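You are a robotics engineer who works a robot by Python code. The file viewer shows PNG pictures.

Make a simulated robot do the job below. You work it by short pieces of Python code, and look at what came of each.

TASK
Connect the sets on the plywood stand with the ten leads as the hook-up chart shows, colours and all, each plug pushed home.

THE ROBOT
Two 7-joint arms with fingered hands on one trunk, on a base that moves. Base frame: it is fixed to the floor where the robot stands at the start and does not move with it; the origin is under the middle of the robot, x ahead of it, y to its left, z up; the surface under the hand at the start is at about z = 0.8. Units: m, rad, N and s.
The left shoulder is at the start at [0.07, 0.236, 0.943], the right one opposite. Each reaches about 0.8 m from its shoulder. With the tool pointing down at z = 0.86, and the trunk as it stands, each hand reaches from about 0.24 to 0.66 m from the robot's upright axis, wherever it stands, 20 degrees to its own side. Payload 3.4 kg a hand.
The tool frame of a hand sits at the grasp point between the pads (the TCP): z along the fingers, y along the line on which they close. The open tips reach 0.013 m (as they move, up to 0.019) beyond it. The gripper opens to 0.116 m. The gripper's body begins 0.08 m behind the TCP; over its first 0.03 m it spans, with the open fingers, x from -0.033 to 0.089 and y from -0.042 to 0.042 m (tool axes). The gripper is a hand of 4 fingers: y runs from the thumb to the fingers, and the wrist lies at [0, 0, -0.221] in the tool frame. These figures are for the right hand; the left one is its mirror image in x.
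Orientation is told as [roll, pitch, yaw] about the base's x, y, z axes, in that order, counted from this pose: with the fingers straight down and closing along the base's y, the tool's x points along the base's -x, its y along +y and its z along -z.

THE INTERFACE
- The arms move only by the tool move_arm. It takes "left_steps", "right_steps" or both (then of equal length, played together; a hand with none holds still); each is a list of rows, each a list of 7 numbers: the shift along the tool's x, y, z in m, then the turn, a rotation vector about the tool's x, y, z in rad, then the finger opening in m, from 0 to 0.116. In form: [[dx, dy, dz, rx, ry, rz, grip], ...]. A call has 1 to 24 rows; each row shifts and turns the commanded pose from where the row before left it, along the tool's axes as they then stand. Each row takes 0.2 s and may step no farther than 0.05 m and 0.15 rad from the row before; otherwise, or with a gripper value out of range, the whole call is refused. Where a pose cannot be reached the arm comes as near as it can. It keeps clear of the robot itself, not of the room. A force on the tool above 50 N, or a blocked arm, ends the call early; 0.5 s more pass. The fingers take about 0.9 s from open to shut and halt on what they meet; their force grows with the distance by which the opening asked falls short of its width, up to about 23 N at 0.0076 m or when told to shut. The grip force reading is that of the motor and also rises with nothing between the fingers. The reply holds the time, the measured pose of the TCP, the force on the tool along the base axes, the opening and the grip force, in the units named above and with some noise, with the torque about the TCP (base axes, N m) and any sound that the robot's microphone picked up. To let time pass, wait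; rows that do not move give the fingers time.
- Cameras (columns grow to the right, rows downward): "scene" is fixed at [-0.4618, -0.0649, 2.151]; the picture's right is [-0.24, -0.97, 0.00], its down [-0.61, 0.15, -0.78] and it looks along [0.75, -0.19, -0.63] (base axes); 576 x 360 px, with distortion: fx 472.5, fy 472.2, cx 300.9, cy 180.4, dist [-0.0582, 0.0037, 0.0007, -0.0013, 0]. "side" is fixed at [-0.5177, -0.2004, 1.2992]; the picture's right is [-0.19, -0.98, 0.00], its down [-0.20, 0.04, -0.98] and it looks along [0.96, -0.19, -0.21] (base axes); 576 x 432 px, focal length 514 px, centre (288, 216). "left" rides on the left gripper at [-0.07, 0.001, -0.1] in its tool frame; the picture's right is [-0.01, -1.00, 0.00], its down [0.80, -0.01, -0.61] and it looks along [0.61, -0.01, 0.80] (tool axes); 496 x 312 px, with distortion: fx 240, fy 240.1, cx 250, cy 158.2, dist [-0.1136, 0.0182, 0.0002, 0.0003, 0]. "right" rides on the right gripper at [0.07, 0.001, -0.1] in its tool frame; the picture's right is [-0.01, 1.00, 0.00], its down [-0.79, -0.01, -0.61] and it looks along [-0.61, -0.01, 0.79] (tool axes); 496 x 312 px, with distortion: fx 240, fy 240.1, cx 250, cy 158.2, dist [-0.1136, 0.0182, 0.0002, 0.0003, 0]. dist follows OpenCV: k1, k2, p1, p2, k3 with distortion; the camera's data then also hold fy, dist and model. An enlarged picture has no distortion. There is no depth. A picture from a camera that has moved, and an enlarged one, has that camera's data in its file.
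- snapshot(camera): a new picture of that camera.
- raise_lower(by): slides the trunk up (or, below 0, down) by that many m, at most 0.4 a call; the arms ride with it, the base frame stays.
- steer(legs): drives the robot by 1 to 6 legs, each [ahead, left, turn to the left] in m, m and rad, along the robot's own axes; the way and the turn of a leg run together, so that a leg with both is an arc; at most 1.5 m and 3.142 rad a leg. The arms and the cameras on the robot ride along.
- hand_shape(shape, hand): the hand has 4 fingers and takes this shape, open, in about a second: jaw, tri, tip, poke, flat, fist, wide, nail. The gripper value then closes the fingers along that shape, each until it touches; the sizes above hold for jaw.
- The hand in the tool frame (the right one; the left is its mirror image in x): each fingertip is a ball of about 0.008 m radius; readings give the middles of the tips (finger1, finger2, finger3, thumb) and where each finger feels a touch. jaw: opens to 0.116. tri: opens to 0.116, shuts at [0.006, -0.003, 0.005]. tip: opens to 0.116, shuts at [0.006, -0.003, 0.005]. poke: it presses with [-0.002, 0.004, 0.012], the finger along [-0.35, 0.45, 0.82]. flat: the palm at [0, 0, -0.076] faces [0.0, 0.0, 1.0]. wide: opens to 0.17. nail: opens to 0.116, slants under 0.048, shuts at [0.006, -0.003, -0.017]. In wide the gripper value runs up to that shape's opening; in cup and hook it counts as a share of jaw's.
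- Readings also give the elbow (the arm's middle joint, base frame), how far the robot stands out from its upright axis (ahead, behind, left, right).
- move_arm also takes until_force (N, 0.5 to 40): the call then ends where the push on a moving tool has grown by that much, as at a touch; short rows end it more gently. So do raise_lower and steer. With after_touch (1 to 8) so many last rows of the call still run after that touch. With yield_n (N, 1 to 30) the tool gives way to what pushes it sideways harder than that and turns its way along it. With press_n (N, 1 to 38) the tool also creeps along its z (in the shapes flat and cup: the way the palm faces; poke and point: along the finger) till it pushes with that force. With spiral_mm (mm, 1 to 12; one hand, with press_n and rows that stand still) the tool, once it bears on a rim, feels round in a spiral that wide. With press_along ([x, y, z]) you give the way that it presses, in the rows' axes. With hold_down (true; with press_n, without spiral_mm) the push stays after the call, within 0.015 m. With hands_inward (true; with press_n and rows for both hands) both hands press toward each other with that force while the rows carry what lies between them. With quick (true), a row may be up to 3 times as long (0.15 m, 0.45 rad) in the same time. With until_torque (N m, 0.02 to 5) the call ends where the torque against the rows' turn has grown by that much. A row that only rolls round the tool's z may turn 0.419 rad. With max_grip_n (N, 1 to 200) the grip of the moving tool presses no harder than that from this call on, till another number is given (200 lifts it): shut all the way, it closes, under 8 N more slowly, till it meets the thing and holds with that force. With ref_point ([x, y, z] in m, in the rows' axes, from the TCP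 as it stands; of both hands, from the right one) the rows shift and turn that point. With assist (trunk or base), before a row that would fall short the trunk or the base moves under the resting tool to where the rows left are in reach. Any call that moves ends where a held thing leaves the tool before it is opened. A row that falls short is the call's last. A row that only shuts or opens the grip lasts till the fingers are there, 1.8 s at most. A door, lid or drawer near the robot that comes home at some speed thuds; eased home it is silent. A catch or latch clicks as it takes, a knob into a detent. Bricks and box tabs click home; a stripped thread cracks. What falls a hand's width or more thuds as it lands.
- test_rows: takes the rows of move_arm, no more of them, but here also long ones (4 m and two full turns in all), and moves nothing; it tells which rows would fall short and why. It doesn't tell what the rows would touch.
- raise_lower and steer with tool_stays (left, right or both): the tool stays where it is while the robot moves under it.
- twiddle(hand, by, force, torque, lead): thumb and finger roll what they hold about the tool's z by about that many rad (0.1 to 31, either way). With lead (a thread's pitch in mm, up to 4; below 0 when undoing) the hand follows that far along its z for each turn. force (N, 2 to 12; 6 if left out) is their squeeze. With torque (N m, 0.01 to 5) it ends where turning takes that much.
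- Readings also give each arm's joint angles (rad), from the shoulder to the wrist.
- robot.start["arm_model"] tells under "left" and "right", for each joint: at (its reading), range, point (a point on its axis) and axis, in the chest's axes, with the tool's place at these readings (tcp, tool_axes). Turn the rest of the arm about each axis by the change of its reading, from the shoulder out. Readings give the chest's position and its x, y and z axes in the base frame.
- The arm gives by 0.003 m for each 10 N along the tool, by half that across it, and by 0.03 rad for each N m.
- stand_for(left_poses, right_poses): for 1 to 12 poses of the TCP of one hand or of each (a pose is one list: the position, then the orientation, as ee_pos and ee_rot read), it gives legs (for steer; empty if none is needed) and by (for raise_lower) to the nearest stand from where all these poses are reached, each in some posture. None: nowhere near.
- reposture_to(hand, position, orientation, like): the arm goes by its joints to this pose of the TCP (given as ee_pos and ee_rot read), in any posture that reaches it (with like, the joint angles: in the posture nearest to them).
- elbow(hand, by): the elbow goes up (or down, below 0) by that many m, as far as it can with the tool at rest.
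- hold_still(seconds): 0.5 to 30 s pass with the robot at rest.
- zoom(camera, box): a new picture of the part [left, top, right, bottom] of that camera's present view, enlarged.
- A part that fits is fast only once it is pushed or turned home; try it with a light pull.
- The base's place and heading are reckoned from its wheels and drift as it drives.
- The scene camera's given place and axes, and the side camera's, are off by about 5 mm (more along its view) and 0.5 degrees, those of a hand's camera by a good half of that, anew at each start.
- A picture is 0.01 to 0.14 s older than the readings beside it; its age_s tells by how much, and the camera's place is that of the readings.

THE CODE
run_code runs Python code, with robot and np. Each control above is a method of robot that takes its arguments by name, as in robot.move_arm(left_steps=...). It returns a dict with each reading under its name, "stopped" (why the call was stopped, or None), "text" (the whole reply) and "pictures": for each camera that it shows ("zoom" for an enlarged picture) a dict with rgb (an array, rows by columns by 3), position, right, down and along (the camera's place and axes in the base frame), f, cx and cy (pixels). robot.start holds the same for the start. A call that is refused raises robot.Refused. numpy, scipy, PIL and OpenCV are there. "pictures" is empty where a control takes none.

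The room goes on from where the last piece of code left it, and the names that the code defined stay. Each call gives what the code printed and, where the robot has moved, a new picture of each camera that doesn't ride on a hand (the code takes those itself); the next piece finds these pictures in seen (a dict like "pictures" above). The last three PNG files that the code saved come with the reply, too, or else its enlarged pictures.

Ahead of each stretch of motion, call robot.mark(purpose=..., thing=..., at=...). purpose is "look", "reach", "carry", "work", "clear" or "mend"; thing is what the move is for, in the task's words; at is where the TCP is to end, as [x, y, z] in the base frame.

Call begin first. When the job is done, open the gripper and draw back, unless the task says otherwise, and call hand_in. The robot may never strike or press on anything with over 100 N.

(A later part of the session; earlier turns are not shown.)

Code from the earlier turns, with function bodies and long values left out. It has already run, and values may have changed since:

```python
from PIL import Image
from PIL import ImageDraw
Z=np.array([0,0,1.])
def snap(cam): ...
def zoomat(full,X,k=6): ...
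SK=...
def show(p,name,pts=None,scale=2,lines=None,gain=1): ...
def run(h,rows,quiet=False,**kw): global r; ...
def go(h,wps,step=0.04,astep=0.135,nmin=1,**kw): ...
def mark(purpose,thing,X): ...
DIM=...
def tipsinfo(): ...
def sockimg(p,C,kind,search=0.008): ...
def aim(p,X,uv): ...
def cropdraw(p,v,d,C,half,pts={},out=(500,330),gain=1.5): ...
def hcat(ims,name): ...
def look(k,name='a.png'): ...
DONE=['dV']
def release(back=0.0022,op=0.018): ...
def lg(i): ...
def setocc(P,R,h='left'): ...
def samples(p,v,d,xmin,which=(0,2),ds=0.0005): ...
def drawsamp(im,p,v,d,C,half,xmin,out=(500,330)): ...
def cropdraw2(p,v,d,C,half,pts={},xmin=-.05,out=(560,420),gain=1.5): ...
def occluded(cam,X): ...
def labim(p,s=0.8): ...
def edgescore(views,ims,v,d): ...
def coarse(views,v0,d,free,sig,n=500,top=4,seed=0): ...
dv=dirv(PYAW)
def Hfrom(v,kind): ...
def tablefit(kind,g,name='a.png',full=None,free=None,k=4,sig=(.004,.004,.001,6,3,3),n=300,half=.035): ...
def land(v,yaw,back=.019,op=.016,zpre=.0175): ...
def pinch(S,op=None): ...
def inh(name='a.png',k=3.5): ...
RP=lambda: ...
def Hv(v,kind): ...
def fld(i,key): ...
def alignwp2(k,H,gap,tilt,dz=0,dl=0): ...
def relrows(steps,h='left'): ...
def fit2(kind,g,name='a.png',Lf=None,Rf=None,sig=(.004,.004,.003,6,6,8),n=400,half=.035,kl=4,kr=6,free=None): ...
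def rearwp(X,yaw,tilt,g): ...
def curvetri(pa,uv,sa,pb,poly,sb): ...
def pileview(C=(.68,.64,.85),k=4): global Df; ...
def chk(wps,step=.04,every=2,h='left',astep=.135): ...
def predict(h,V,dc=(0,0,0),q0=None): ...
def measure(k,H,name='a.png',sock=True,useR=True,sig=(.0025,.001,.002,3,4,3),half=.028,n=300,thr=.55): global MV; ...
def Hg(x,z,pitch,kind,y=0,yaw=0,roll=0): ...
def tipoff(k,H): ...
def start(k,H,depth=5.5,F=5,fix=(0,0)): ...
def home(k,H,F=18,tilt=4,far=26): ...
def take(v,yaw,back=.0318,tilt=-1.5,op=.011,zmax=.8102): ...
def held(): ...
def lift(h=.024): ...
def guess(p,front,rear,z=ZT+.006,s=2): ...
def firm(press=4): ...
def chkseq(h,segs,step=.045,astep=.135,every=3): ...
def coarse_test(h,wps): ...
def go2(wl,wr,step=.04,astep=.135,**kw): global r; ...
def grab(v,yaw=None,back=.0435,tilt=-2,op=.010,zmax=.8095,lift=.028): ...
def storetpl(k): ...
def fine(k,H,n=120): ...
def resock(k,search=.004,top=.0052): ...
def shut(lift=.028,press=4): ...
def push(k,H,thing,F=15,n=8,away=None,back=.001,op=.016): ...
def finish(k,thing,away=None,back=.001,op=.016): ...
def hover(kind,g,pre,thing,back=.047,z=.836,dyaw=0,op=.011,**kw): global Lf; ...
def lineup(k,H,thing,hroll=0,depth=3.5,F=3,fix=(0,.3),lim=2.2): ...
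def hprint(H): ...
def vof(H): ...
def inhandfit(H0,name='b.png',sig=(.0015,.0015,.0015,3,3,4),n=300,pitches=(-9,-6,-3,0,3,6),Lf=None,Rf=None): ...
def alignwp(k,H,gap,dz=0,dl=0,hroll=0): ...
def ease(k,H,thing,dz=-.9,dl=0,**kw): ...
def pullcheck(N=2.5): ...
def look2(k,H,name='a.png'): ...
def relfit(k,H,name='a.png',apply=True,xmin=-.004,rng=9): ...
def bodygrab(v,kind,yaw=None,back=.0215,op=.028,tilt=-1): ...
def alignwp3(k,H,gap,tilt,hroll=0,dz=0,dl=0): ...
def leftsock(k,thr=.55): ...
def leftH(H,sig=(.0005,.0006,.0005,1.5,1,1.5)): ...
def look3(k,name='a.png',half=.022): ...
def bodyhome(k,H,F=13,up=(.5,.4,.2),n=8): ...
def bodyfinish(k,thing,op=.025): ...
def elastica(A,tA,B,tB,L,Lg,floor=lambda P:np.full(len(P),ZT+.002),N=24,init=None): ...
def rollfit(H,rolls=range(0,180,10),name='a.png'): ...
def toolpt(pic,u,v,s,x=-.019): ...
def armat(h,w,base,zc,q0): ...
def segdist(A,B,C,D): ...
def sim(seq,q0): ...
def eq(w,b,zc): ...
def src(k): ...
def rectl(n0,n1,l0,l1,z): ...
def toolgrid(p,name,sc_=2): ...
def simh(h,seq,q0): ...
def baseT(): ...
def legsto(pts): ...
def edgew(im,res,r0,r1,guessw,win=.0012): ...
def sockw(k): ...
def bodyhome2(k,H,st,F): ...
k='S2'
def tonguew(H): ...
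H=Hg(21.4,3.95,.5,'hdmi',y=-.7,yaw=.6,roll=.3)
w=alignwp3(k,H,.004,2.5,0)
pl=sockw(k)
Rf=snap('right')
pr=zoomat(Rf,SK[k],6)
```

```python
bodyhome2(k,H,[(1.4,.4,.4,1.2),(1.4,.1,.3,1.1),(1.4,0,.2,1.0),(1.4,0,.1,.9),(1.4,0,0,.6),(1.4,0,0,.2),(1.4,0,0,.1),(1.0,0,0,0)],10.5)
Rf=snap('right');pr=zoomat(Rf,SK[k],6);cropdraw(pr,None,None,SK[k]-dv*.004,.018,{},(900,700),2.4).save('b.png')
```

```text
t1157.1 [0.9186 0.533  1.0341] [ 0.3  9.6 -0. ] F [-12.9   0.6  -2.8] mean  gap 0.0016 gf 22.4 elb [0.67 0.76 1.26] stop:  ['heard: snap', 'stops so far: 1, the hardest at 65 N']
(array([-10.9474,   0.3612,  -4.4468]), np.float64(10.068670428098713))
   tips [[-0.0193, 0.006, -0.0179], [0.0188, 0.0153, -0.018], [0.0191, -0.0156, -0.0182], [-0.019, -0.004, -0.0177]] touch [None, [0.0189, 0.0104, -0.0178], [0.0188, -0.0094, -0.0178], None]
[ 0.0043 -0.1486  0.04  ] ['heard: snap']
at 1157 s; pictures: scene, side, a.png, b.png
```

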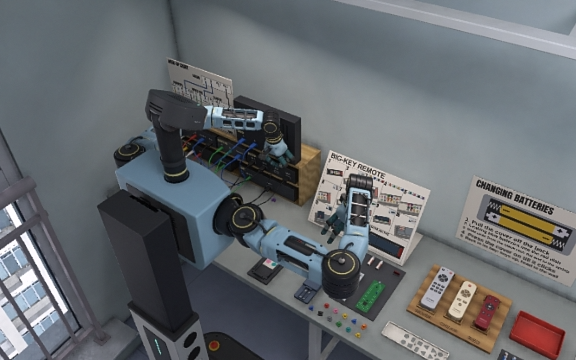

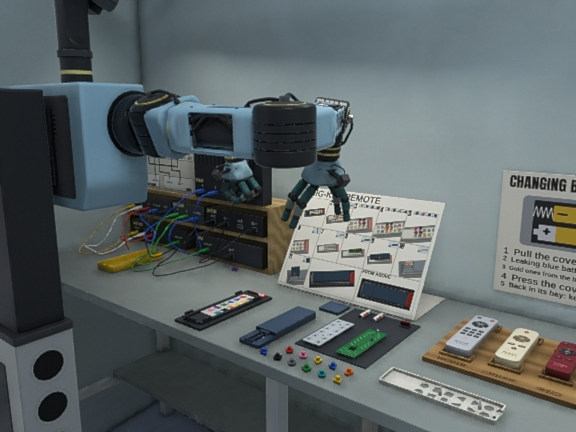

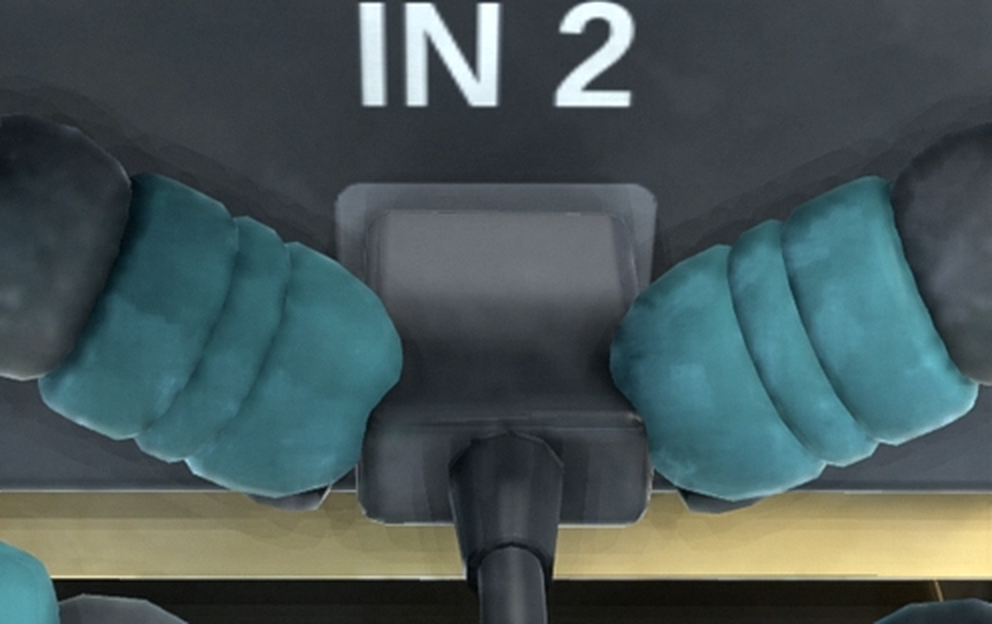

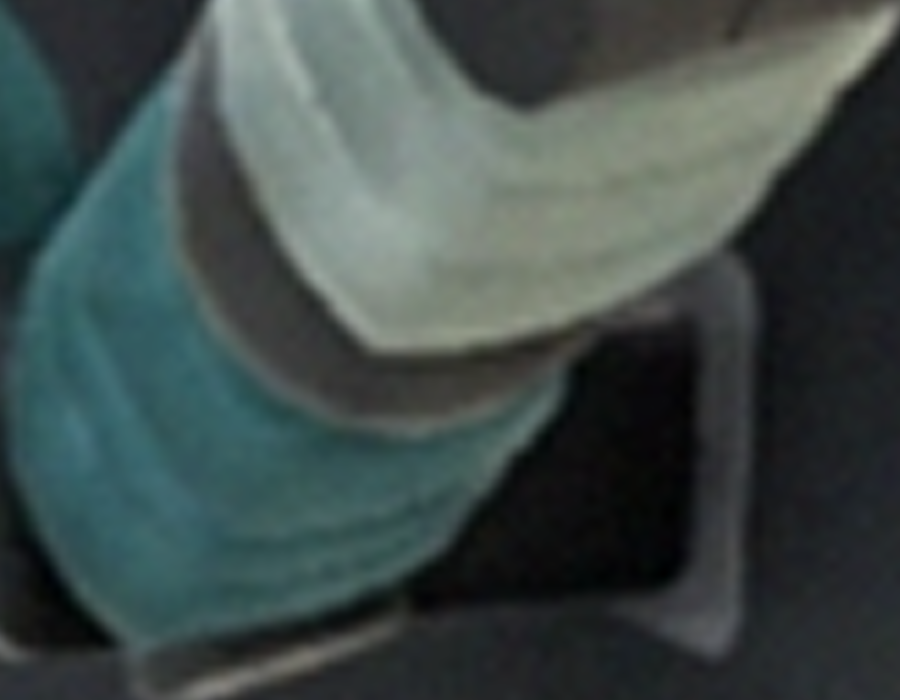

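```python
bodyfinish(k,'black lead',op=.028)
Lf=snap('left');show(zoomat(Lf,SK[k]-dv*.008,4),'a.png',scale=2,gain=1.7)
wps=[[.902,.533,1.06,0,9,0,.028],[.84,.58,1.10,0,14,0,.06],[.735,.74,1.12,0,24,0,.116]]
chk(wps,step=.035)
```

```text
pull 4.4 N, hand back 1.1 mm None []
t1161.1 [0.9176 0.5348 1.0357] [ 0.5  9.3 -0. ] F [-0.1  0.7  0.2] mean  gap 0.0279 gf 0.1 elb [0.66 0.77 1.26] stop:  ['stops so far: 1, the hardest at 65 N']
   tips [[-0.0191, 0.0227, -0.0177], [0.0195, 0.0228, -0.0167], [0.0188, -0.0217, -0.0174], [-0.0194, -0.0222, -0.019]] touch None
10 every row is in reach
left fingertips at the last pose, as now bent (base frame): [[1.0, -0.061, 1.106], [1.023, -0.087, 1.12], [1.056, -0.058, 1.12], [1.033, -0.032, 1.106]]
[[ 0.91  0.53  1.05  0.66  0.77  1.27  0.    1.59  0.33 -1.65  1.32  1.47 -1.41 -0.58]
 [ 0.86  0.56  1.09  0.64  0.82  1.29  0.    1.67  0.53 -1.63  1.68  1.46 -1.46 -0.43]
 [ 0.82  0.61  1.11  0.6   0.88  1.3   0.    1.71  0.8  -1.63  2.02  1.41 -1.47 -0.35]
 [ 0.77  0.66  1.12  0.54  0.93  1.29  0.    1.74  1.09 -1.63  2.28  1.37 -1.46 -0.38]
 [ 0.74  0.72  1.12  0.46  0.97  1.28  0.    1.75  1.42 -1.62  2.46  1.34 -1.42 -0.53]]
at 1161 s; pictures: scene, side, b.png, a.png
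```

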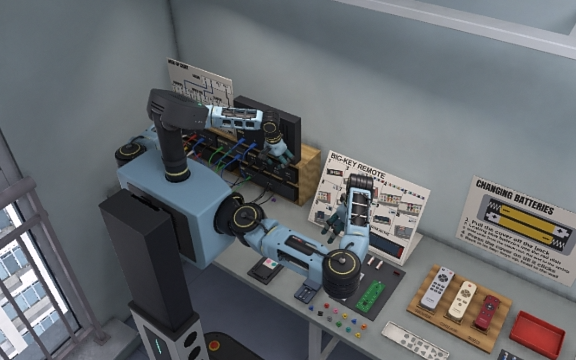

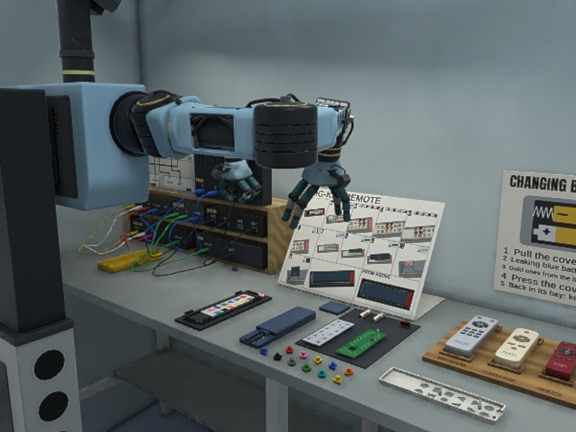

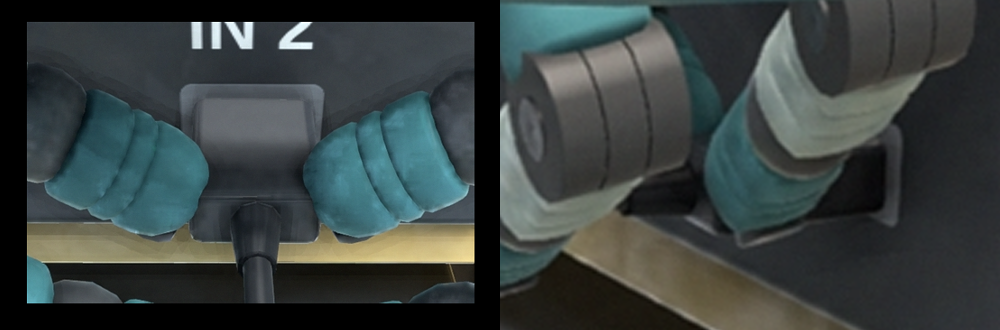

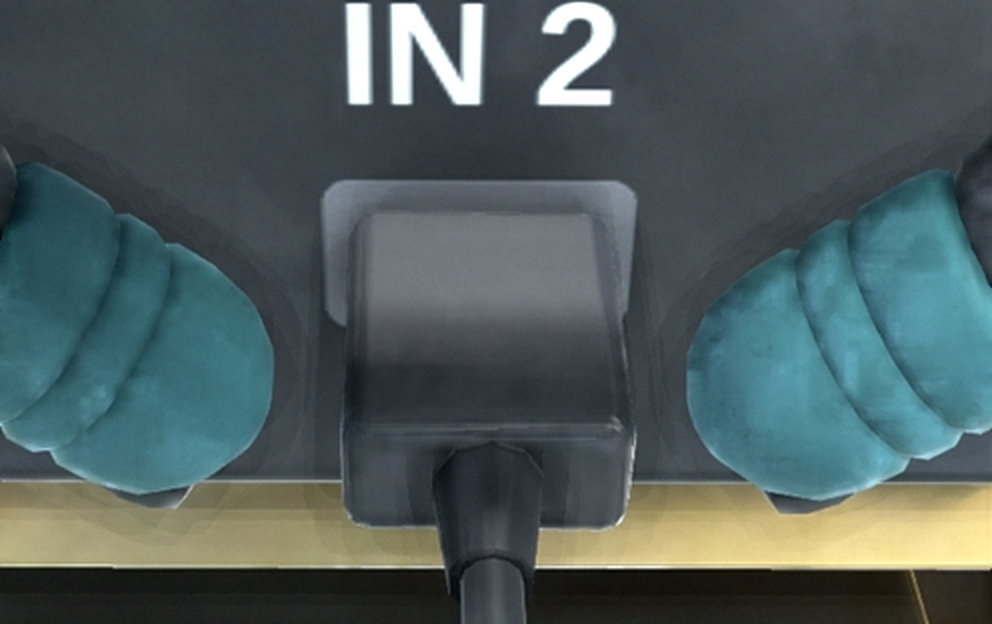

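```python
wps=[[.902,.533,1.06,0,9,0,.028],[.84,.58,1.10,0,14,0,.06],[.75,.73,1.125,0,21,0,.116]]
mark('clear','black lead',wps[-1][:3]);go('left',wps,step=.035)
Lf=snap('left');show(Lf,'a.png',scale=2.4,gain=1.4)
sd=snap('side');show(zoomat(sd,np.array([.88,.76,.93]),3),'b.png',scale=2.2,gain=1.6)
sc=snap('scene');pz=zoomat(sd,np.array([.96,.93,1.14]),6);show(pz,'c.png',scale=2,gain=1.4)
```

```text
t1164.0 [0.7482 0.7271 1.1245] [-0.1 21.2 -0.2] F [ 0.4 -0.1 -0.2] mean  gap 0.1159 gf 0.1 elb [0.46 0.97 1.28] stop:  ['stops so far: 1, the hardest at 65 N']
at 1164 s; pictures: scene, side, a.png, b.png, c.png
```

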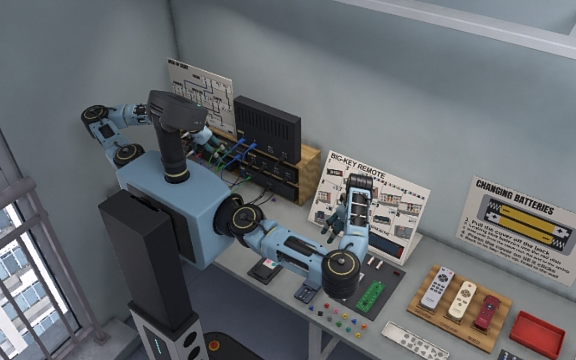

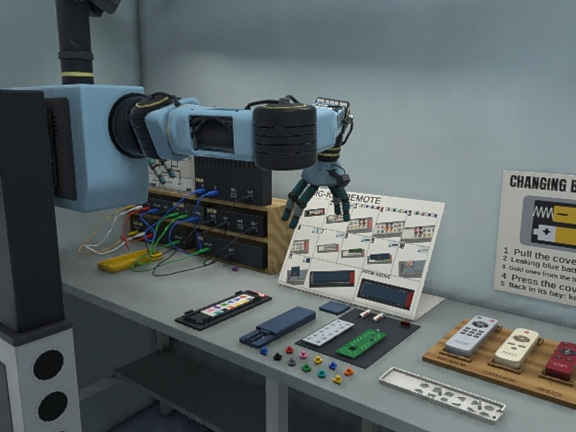

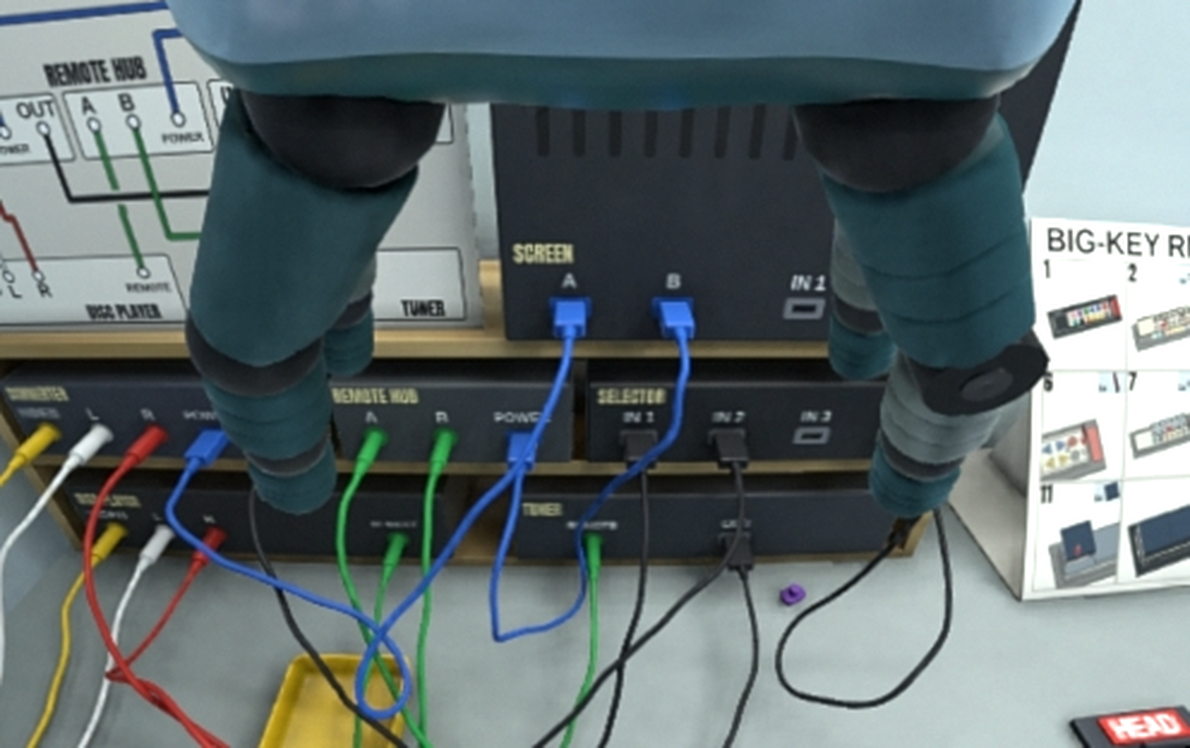

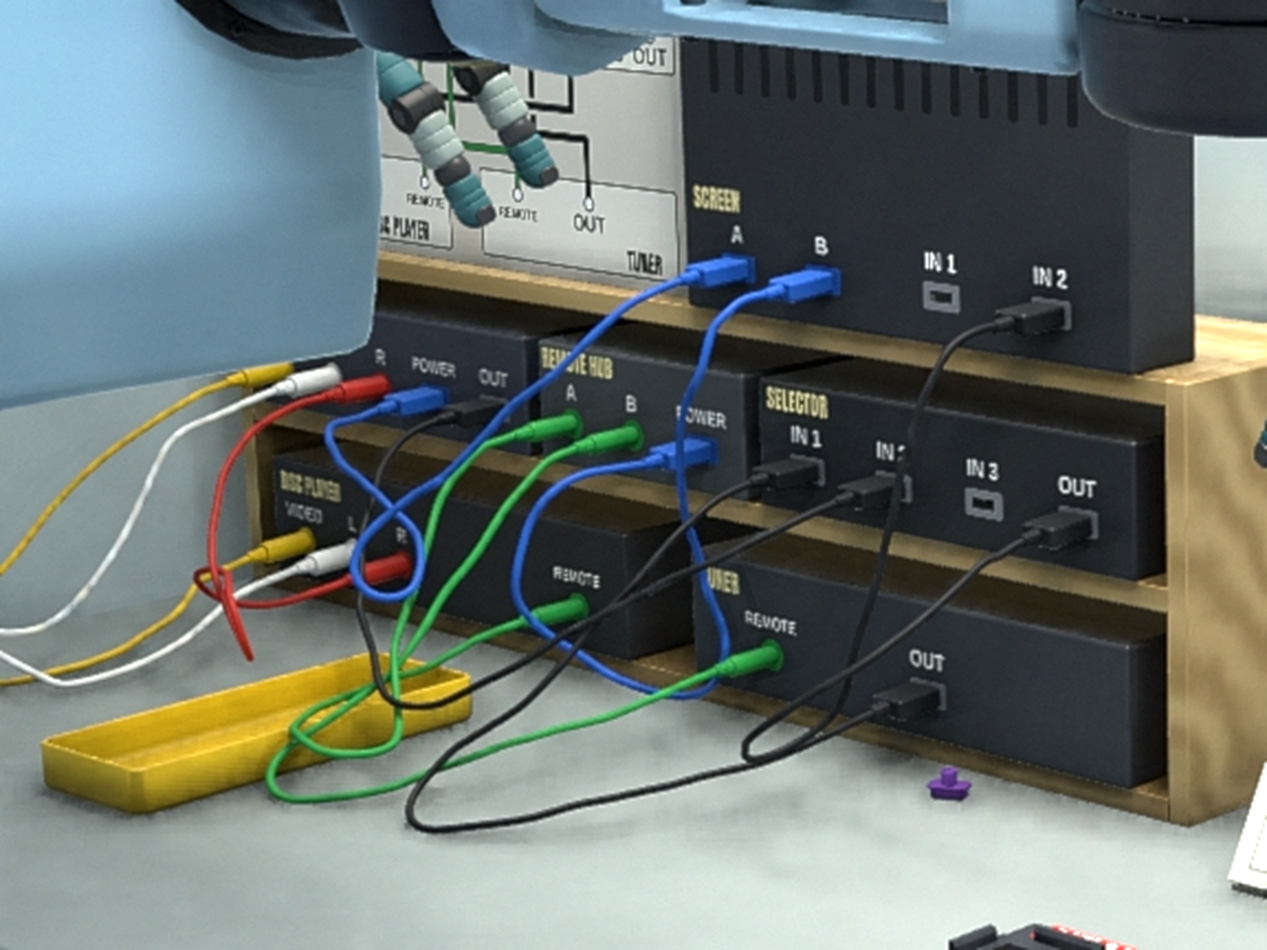

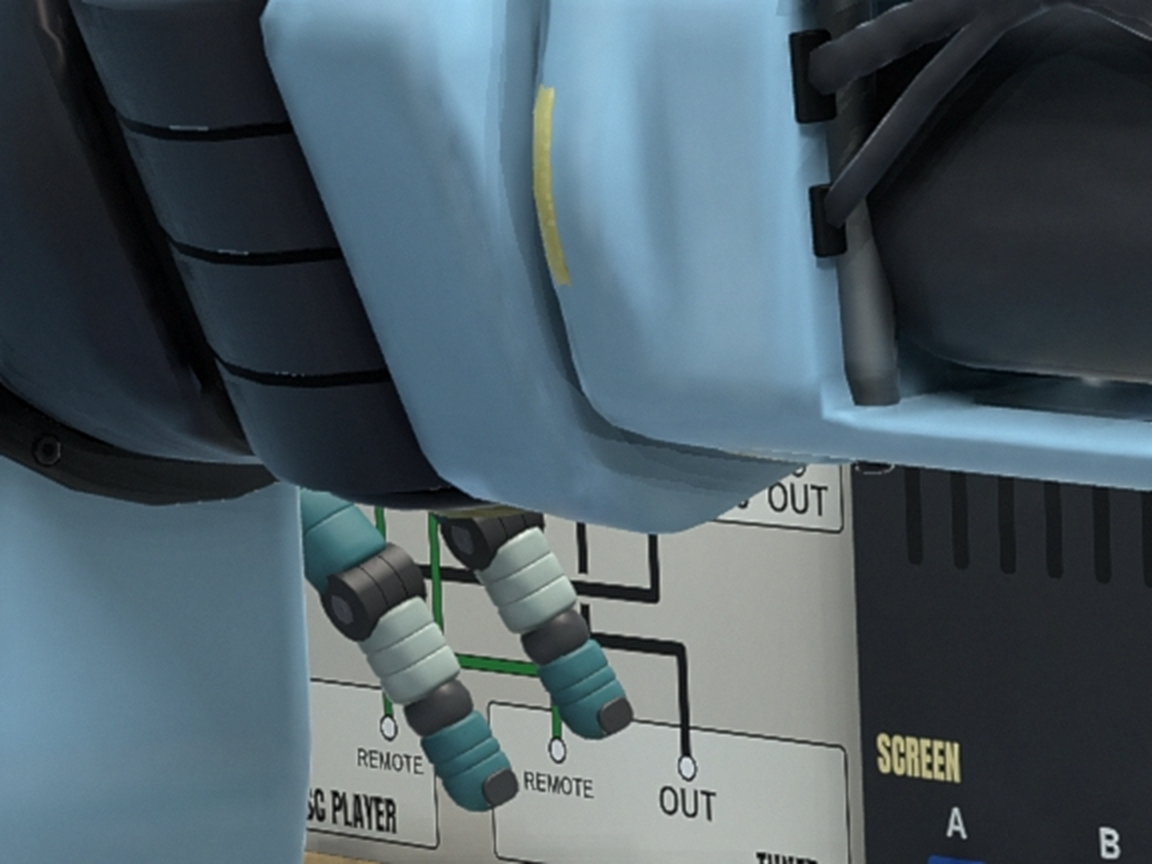

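```python
Lf=snap('left');Rf=snap('right');sd=snap('side')
keys=['cV','cL','cR','cP','cO','hA','hB','hP','s1','s2','sO','dV','dL','dR','dM','tM','tO','SA','SB','S2']
tl=[]
for q in keys:
    cam=Lf if q in('cV','cL','cR','dV','dL','dR','hA','hB','hP','s1','s2','dM','tM','SA','SB') else sd
    pz=zoomat(cam,SK[q],6);im=cropdraw(pz,None,None,SK[q]-dv*.008,.026,{},(280,220),1.8);ImageDraw.Draw(im).text((4,4),q,fill='yellow');tl.append(im)
W=Image.new('RGB',(280*5,220*4))
for i,im in enumerate(tl): W.paste(im,(280*(i%5),220*(i//5)))
W.save('a.png')
s0=np.asarray(robot.start['pictures']['side']['rgb']);s1_=np.asarray(sd['rgb']);c0=np.asarray(robot.start['pictures']['scene']['rgb']);c1=np.asarray(snap('scene')['rgb'])
W=Image.new('RGB',(1152+0,2*460))
W.paste(Image.fromarray(s0[200:430]).resize((1152,460),Image.LANCZOS),(0,0));W.paste(Image.fromarray(s1_[200:430]).resize((1152,460),Image.LANCZOS),(0,460));W.save('b.png')
show(zoomat(sd,np.array([.8,.83,.86]),6),'c.png',scale=2,gain=1.6)
print(DONE,len(DONE))
```

```text
['dV', 'cV', 'dR', 'dL', 'cL', 'cR', 'tM', 'hB', 'dM', 'hA', 'tO', 's1', 's2', 'cO', 'SB', 'hP', 'SA', 'cP', 'sO', 'S2'] 20
at 1164 s; pictures: a.png, b.png, c.png
```

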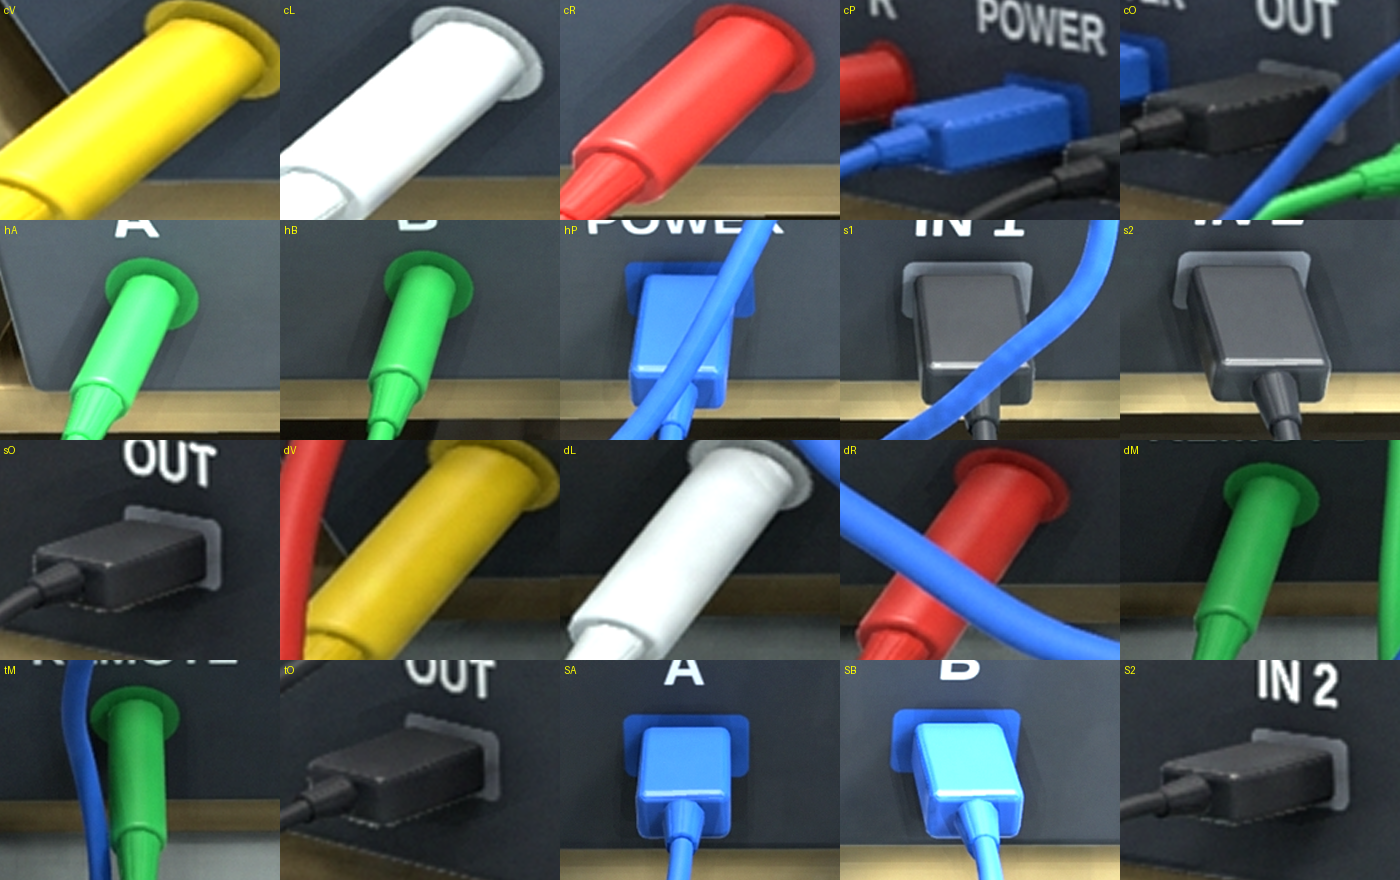

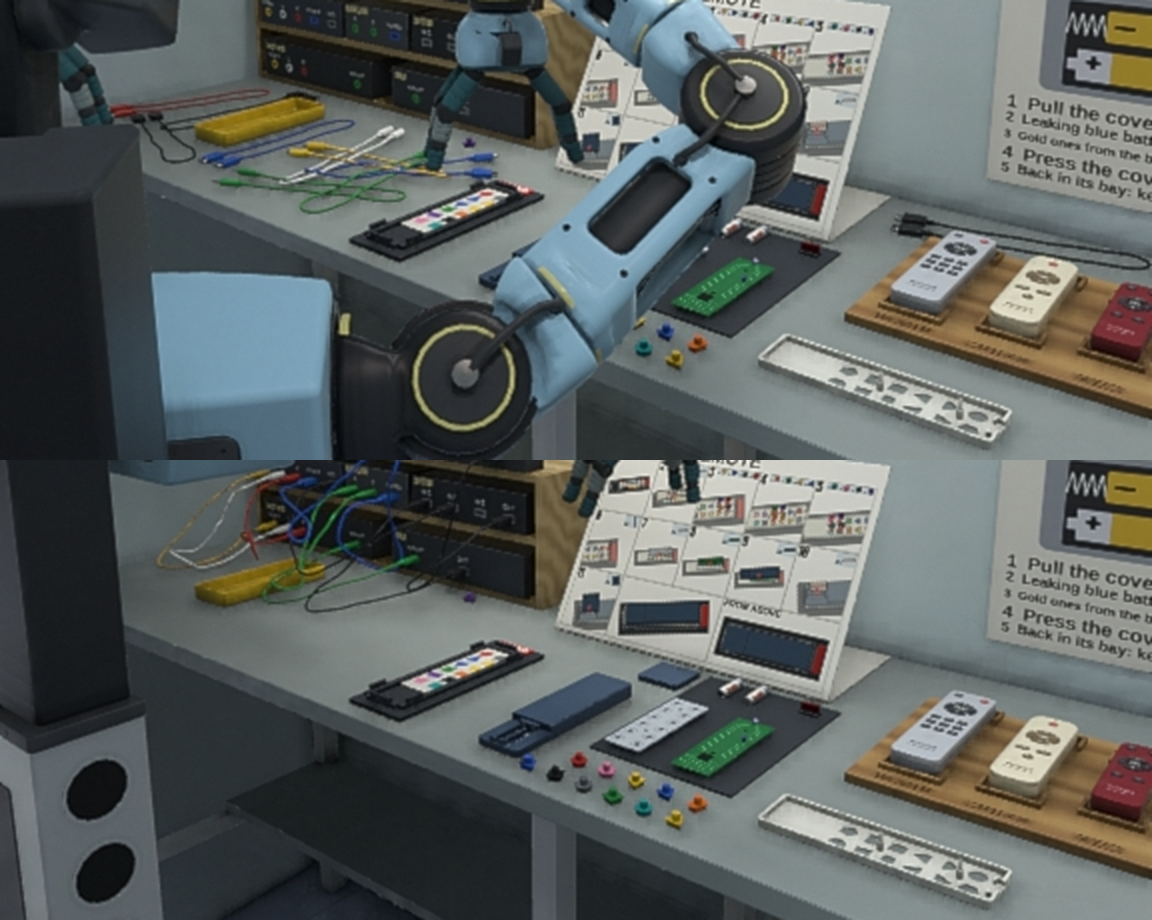

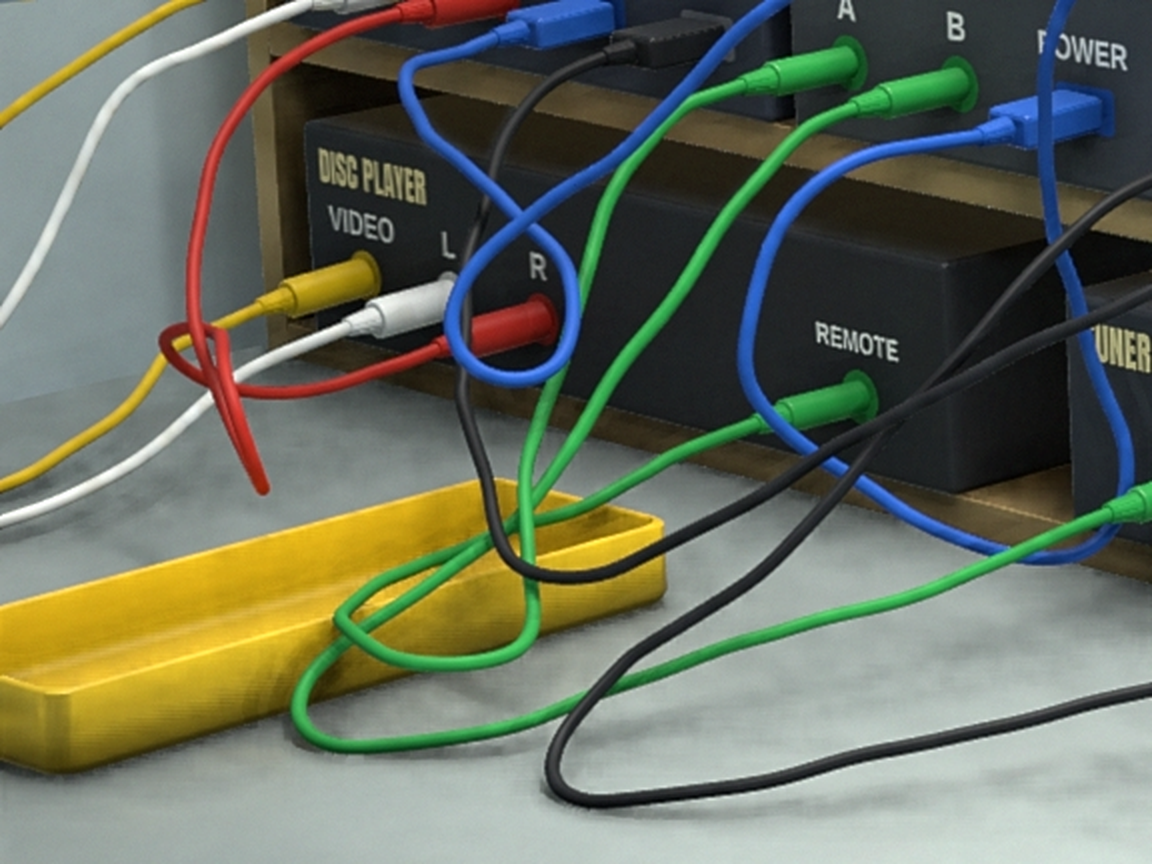

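Request:
hand_in()

```text
Handed in.
```

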